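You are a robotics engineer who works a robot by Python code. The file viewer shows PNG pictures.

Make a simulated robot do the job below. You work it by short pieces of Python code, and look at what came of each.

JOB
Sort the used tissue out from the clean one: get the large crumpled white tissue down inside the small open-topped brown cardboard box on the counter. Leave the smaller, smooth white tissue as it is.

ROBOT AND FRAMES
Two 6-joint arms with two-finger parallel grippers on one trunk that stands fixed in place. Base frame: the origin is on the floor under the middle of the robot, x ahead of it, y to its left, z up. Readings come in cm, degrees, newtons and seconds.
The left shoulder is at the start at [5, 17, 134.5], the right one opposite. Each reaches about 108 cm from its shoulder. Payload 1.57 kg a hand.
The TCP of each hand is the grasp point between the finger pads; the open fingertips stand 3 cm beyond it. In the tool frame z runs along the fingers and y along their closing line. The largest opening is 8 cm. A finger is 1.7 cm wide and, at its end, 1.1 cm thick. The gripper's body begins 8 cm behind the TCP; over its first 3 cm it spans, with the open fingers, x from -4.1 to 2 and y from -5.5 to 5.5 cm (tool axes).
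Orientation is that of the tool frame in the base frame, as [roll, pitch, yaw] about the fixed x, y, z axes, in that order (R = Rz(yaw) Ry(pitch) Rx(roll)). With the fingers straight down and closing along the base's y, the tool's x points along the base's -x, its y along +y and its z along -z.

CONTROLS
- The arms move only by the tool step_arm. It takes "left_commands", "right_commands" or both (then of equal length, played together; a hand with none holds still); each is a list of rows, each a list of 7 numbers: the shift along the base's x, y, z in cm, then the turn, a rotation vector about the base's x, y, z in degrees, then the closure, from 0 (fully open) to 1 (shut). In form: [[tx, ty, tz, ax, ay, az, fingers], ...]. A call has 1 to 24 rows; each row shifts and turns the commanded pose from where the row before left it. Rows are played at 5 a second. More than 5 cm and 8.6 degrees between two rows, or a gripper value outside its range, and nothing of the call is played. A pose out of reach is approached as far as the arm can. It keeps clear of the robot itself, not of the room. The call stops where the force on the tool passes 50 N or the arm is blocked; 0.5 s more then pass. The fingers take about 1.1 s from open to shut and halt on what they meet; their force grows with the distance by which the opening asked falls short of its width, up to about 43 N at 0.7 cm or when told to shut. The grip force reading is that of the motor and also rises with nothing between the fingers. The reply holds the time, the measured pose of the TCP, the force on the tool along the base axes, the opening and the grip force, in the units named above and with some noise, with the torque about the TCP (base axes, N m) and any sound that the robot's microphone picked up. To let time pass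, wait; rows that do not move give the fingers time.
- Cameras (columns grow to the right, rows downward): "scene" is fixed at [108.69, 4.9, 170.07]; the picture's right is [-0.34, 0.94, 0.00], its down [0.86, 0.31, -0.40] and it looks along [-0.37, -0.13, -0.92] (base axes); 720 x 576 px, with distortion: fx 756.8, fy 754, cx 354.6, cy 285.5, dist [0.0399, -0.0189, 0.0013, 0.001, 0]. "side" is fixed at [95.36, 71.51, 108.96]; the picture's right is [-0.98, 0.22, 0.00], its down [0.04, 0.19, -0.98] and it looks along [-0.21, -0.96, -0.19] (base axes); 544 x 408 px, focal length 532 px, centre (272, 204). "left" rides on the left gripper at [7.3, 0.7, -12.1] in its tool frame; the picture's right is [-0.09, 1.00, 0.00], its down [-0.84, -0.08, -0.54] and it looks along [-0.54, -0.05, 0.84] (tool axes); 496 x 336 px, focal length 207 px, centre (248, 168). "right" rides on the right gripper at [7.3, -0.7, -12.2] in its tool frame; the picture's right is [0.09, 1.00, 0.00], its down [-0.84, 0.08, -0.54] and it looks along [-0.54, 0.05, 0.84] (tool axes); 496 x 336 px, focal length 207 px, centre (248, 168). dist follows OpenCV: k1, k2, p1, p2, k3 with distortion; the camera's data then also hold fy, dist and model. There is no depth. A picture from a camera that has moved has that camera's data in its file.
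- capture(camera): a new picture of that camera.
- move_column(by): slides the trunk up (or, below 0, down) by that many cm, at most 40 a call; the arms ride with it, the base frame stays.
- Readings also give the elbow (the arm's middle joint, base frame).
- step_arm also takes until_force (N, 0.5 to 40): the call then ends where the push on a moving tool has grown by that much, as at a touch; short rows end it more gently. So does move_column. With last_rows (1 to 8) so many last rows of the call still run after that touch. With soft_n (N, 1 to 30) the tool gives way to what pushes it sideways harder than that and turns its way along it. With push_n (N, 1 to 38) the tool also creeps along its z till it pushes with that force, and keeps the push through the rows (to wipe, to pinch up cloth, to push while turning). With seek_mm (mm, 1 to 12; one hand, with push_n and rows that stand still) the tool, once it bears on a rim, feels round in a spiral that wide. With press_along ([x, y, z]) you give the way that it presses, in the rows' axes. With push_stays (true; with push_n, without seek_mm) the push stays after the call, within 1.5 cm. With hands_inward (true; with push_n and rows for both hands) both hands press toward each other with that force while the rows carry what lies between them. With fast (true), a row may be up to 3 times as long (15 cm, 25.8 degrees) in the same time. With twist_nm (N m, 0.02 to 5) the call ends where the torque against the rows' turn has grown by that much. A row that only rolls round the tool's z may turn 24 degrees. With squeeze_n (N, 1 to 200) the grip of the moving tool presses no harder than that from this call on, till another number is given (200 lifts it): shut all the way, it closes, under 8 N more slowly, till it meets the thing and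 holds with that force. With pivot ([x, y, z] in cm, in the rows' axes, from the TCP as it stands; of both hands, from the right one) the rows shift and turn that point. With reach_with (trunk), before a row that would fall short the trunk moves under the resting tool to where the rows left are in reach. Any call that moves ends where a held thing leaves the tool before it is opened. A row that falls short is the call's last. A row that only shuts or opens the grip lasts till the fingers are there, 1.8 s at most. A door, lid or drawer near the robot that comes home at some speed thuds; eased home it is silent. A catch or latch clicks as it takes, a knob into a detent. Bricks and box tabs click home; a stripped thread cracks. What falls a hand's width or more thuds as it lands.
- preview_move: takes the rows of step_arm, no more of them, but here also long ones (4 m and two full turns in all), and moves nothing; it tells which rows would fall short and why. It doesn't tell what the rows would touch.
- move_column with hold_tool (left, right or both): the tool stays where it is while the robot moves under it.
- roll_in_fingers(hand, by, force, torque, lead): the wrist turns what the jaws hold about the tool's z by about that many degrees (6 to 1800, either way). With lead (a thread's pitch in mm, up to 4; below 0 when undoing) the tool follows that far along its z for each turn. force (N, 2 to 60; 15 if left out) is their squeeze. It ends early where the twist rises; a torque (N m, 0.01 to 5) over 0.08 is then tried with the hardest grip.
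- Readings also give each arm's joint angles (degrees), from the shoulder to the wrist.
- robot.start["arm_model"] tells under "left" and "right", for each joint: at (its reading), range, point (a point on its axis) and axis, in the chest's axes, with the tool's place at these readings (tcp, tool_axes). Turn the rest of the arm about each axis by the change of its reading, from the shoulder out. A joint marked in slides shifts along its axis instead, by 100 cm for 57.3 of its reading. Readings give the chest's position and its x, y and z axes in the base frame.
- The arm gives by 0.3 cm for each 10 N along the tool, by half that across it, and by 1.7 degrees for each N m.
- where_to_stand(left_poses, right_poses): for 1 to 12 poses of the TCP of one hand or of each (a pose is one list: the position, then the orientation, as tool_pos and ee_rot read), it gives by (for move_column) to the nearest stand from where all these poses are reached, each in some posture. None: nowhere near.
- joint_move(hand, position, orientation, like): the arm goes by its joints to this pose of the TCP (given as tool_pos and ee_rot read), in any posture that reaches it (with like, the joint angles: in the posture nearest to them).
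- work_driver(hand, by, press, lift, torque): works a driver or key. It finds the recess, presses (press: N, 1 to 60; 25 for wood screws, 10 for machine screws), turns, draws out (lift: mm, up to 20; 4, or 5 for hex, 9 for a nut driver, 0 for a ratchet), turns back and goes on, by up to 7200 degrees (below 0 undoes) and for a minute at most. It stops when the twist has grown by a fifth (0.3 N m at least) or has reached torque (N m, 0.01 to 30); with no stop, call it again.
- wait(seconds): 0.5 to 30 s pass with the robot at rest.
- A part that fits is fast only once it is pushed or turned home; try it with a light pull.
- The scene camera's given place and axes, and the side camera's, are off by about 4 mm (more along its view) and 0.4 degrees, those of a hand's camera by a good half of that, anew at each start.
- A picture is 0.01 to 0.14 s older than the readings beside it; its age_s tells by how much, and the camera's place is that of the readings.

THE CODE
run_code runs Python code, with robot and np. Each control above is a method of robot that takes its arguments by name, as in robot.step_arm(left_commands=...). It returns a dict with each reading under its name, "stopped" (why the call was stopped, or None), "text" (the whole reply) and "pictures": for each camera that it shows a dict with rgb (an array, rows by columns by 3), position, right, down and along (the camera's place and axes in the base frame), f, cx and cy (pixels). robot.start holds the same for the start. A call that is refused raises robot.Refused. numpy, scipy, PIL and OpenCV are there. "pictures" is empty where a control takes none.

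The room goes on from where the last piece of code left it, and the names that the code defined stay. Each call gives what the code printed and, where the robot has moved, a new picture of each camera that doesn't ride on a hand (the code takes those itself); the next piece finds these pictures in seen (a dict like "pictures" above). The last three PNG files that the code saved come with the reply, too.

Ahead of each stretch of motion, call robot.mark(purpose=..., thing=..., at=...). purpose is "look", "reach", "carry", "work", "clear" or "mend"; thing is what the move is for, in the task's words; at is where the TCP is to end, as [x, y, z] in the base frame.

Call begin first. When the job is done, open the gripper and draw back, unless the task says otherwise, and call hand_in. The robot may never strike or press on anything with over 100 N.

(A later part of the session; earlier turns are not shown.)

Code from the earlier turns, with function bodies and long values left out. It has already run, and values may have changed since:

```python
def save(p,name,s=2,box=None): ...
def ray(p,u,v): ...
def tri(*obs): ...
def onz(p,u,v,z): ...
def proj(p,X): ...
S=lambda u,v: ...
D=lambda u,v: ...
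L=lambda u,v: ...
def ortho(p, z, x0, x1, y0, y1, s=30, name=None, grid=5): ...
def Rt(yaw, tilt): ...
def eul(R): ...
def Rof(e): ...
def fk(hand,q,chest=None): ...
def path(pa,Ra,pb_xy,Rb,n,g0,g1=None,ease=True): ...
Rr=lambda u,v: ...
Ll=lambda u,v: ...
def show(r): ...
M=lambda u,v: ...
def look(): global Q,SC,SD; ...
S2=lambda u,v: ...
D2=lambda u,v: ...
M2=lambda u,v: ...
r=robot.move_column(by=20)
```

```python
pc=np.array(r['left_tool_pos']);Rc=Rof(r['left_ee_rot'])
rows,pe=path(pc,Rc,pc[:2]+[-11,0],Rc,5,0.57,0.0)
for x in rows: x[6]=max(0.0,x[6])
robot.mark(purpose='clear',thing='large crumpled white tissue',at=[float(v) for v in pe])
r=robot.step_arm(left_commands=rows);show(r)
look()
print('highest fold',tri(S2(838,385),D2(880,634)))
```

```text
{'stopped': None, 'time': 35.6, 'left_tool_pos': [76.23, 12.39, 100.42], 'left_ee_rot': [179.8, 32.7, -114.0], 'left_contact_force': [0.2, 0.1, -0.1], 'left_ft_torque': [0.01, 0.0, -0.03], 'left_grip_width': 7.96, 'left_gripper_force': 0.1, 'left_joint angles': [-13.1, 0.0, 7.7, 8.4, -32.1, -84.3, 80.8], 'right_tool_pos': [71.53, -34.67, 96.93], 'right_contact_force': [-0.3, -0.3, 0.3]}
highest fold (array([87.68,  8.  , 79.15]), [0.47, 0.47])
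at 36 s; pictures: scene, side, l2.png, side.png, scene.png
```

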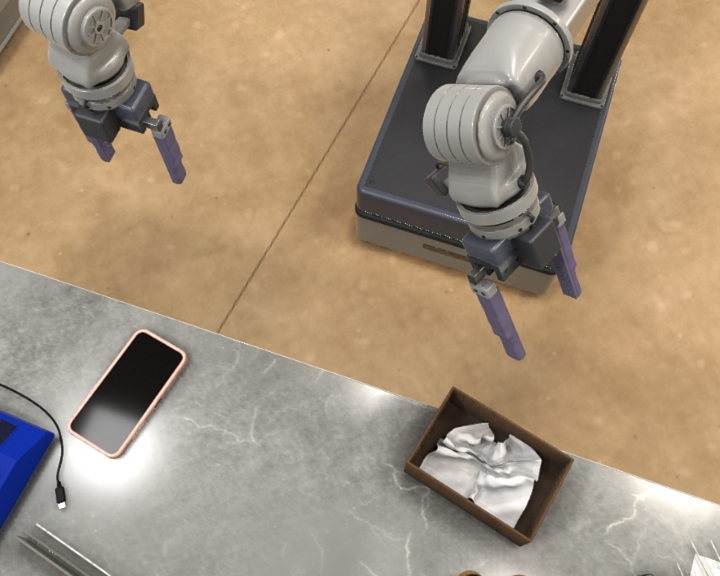

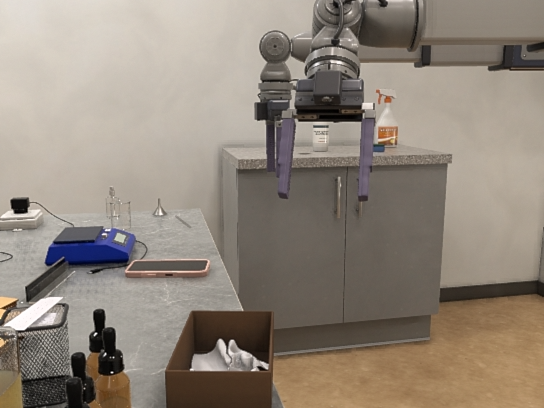

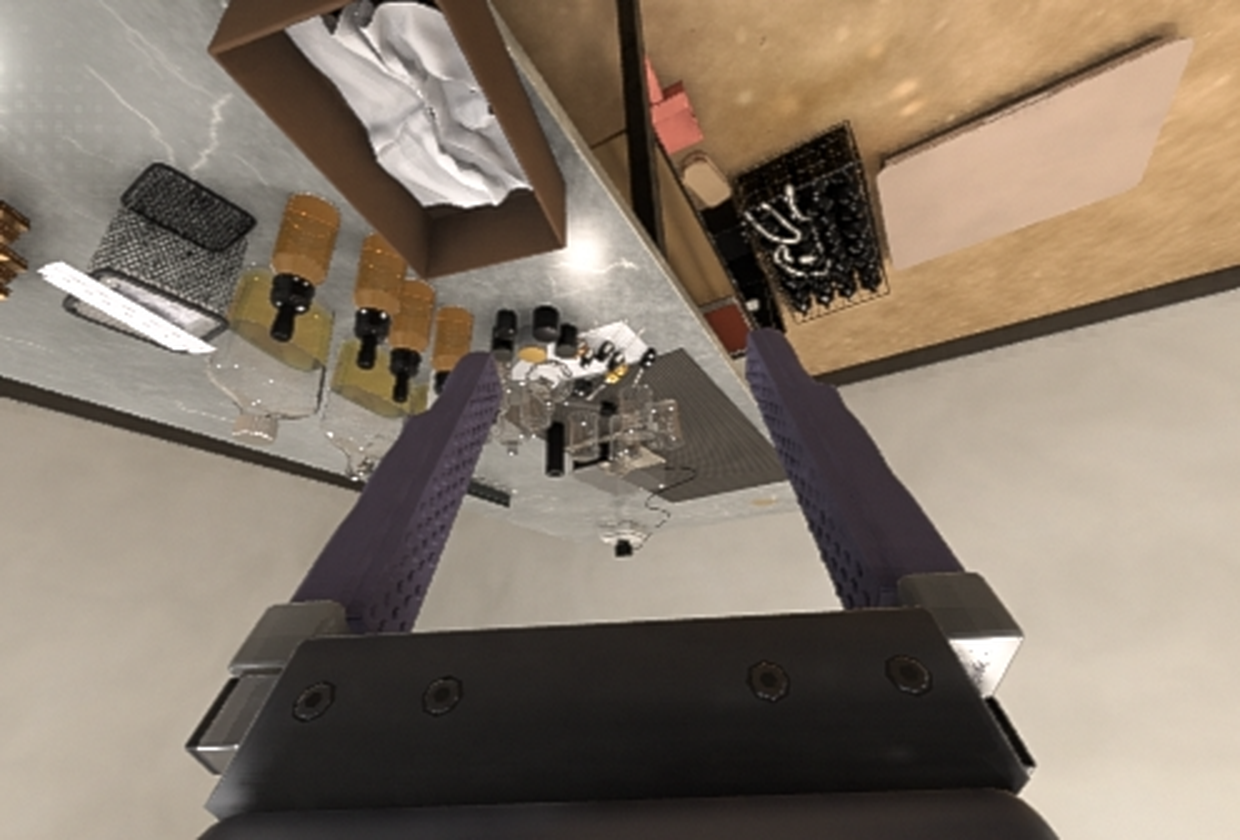

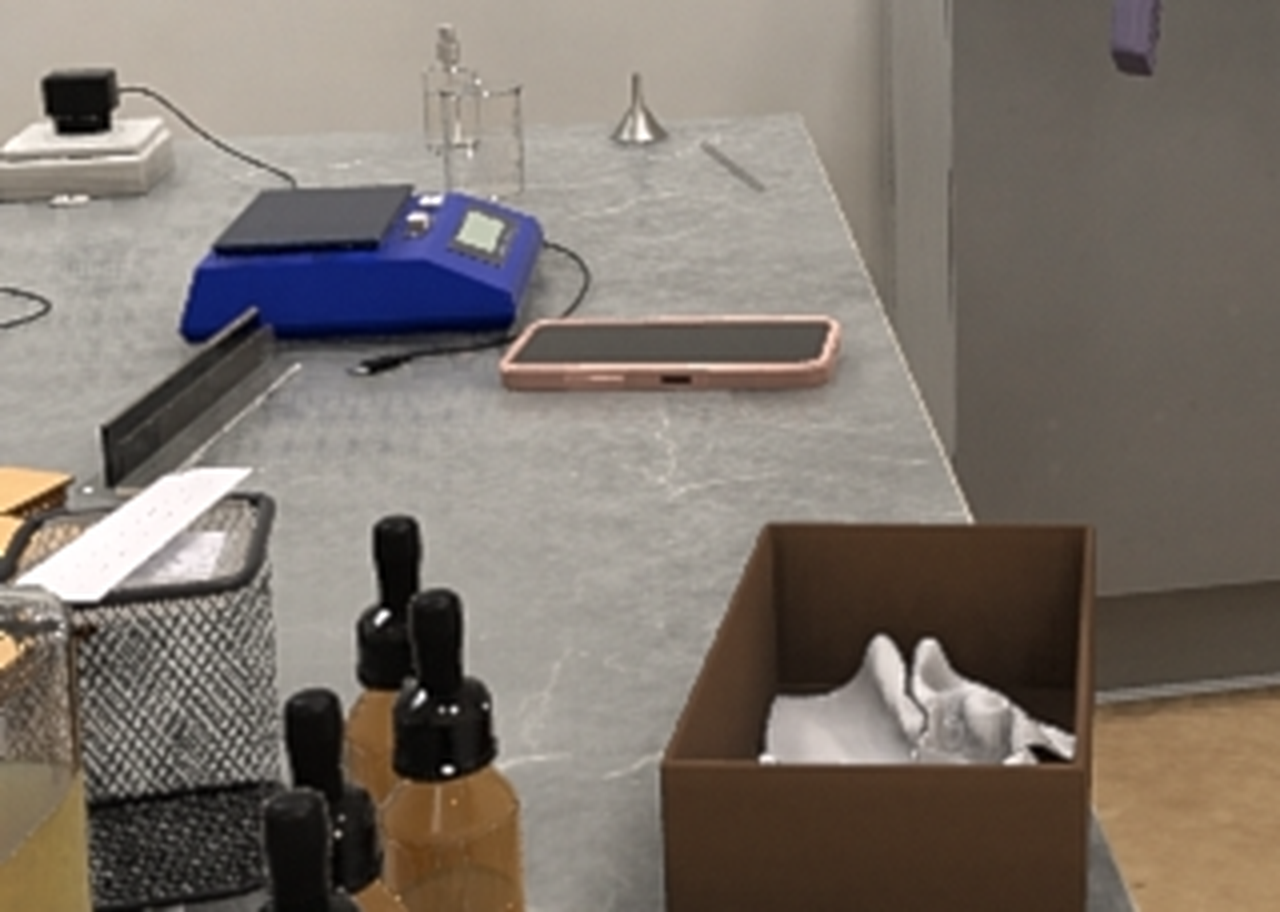

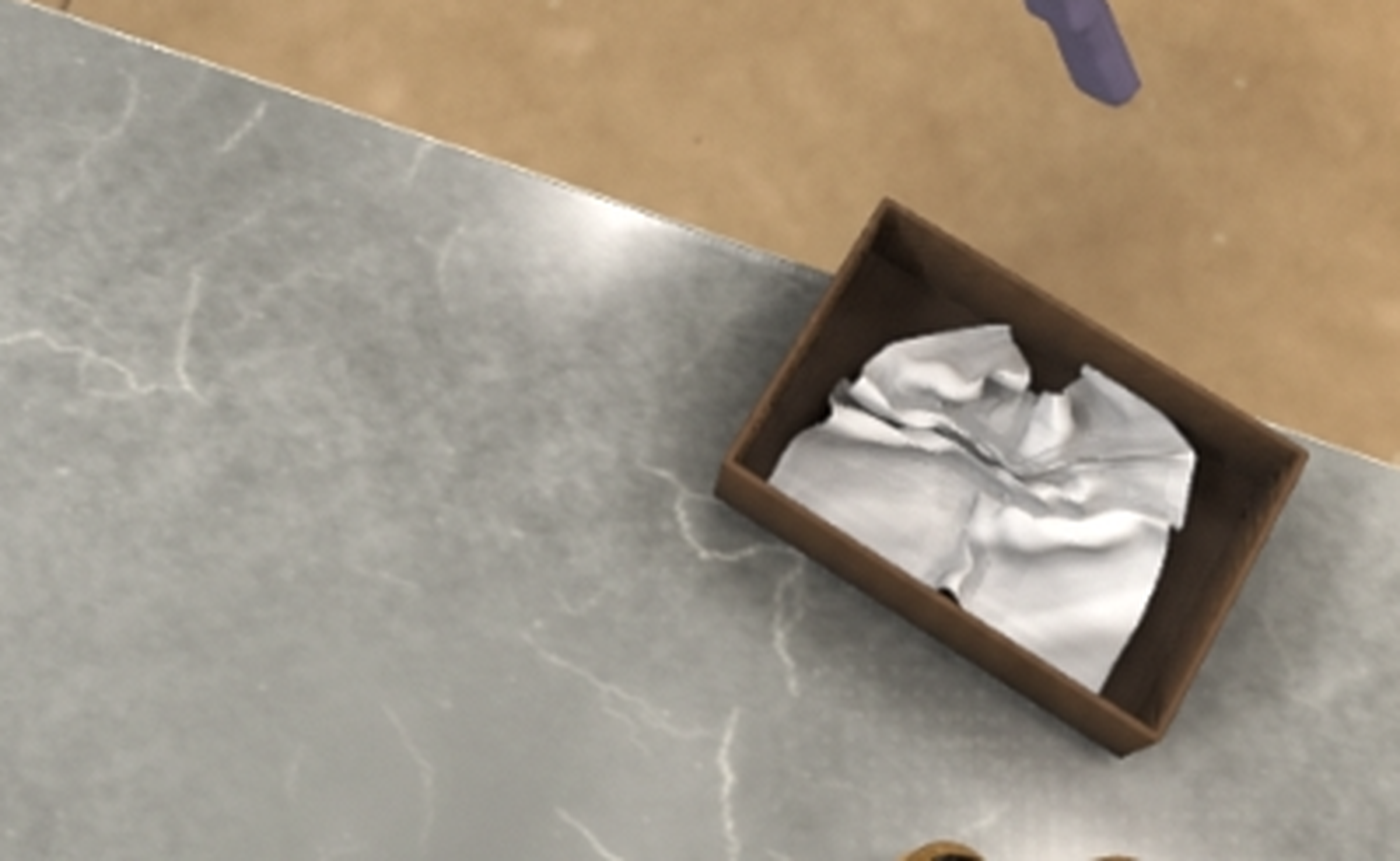

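Request:
hand_in()

```text
Handed in.
```

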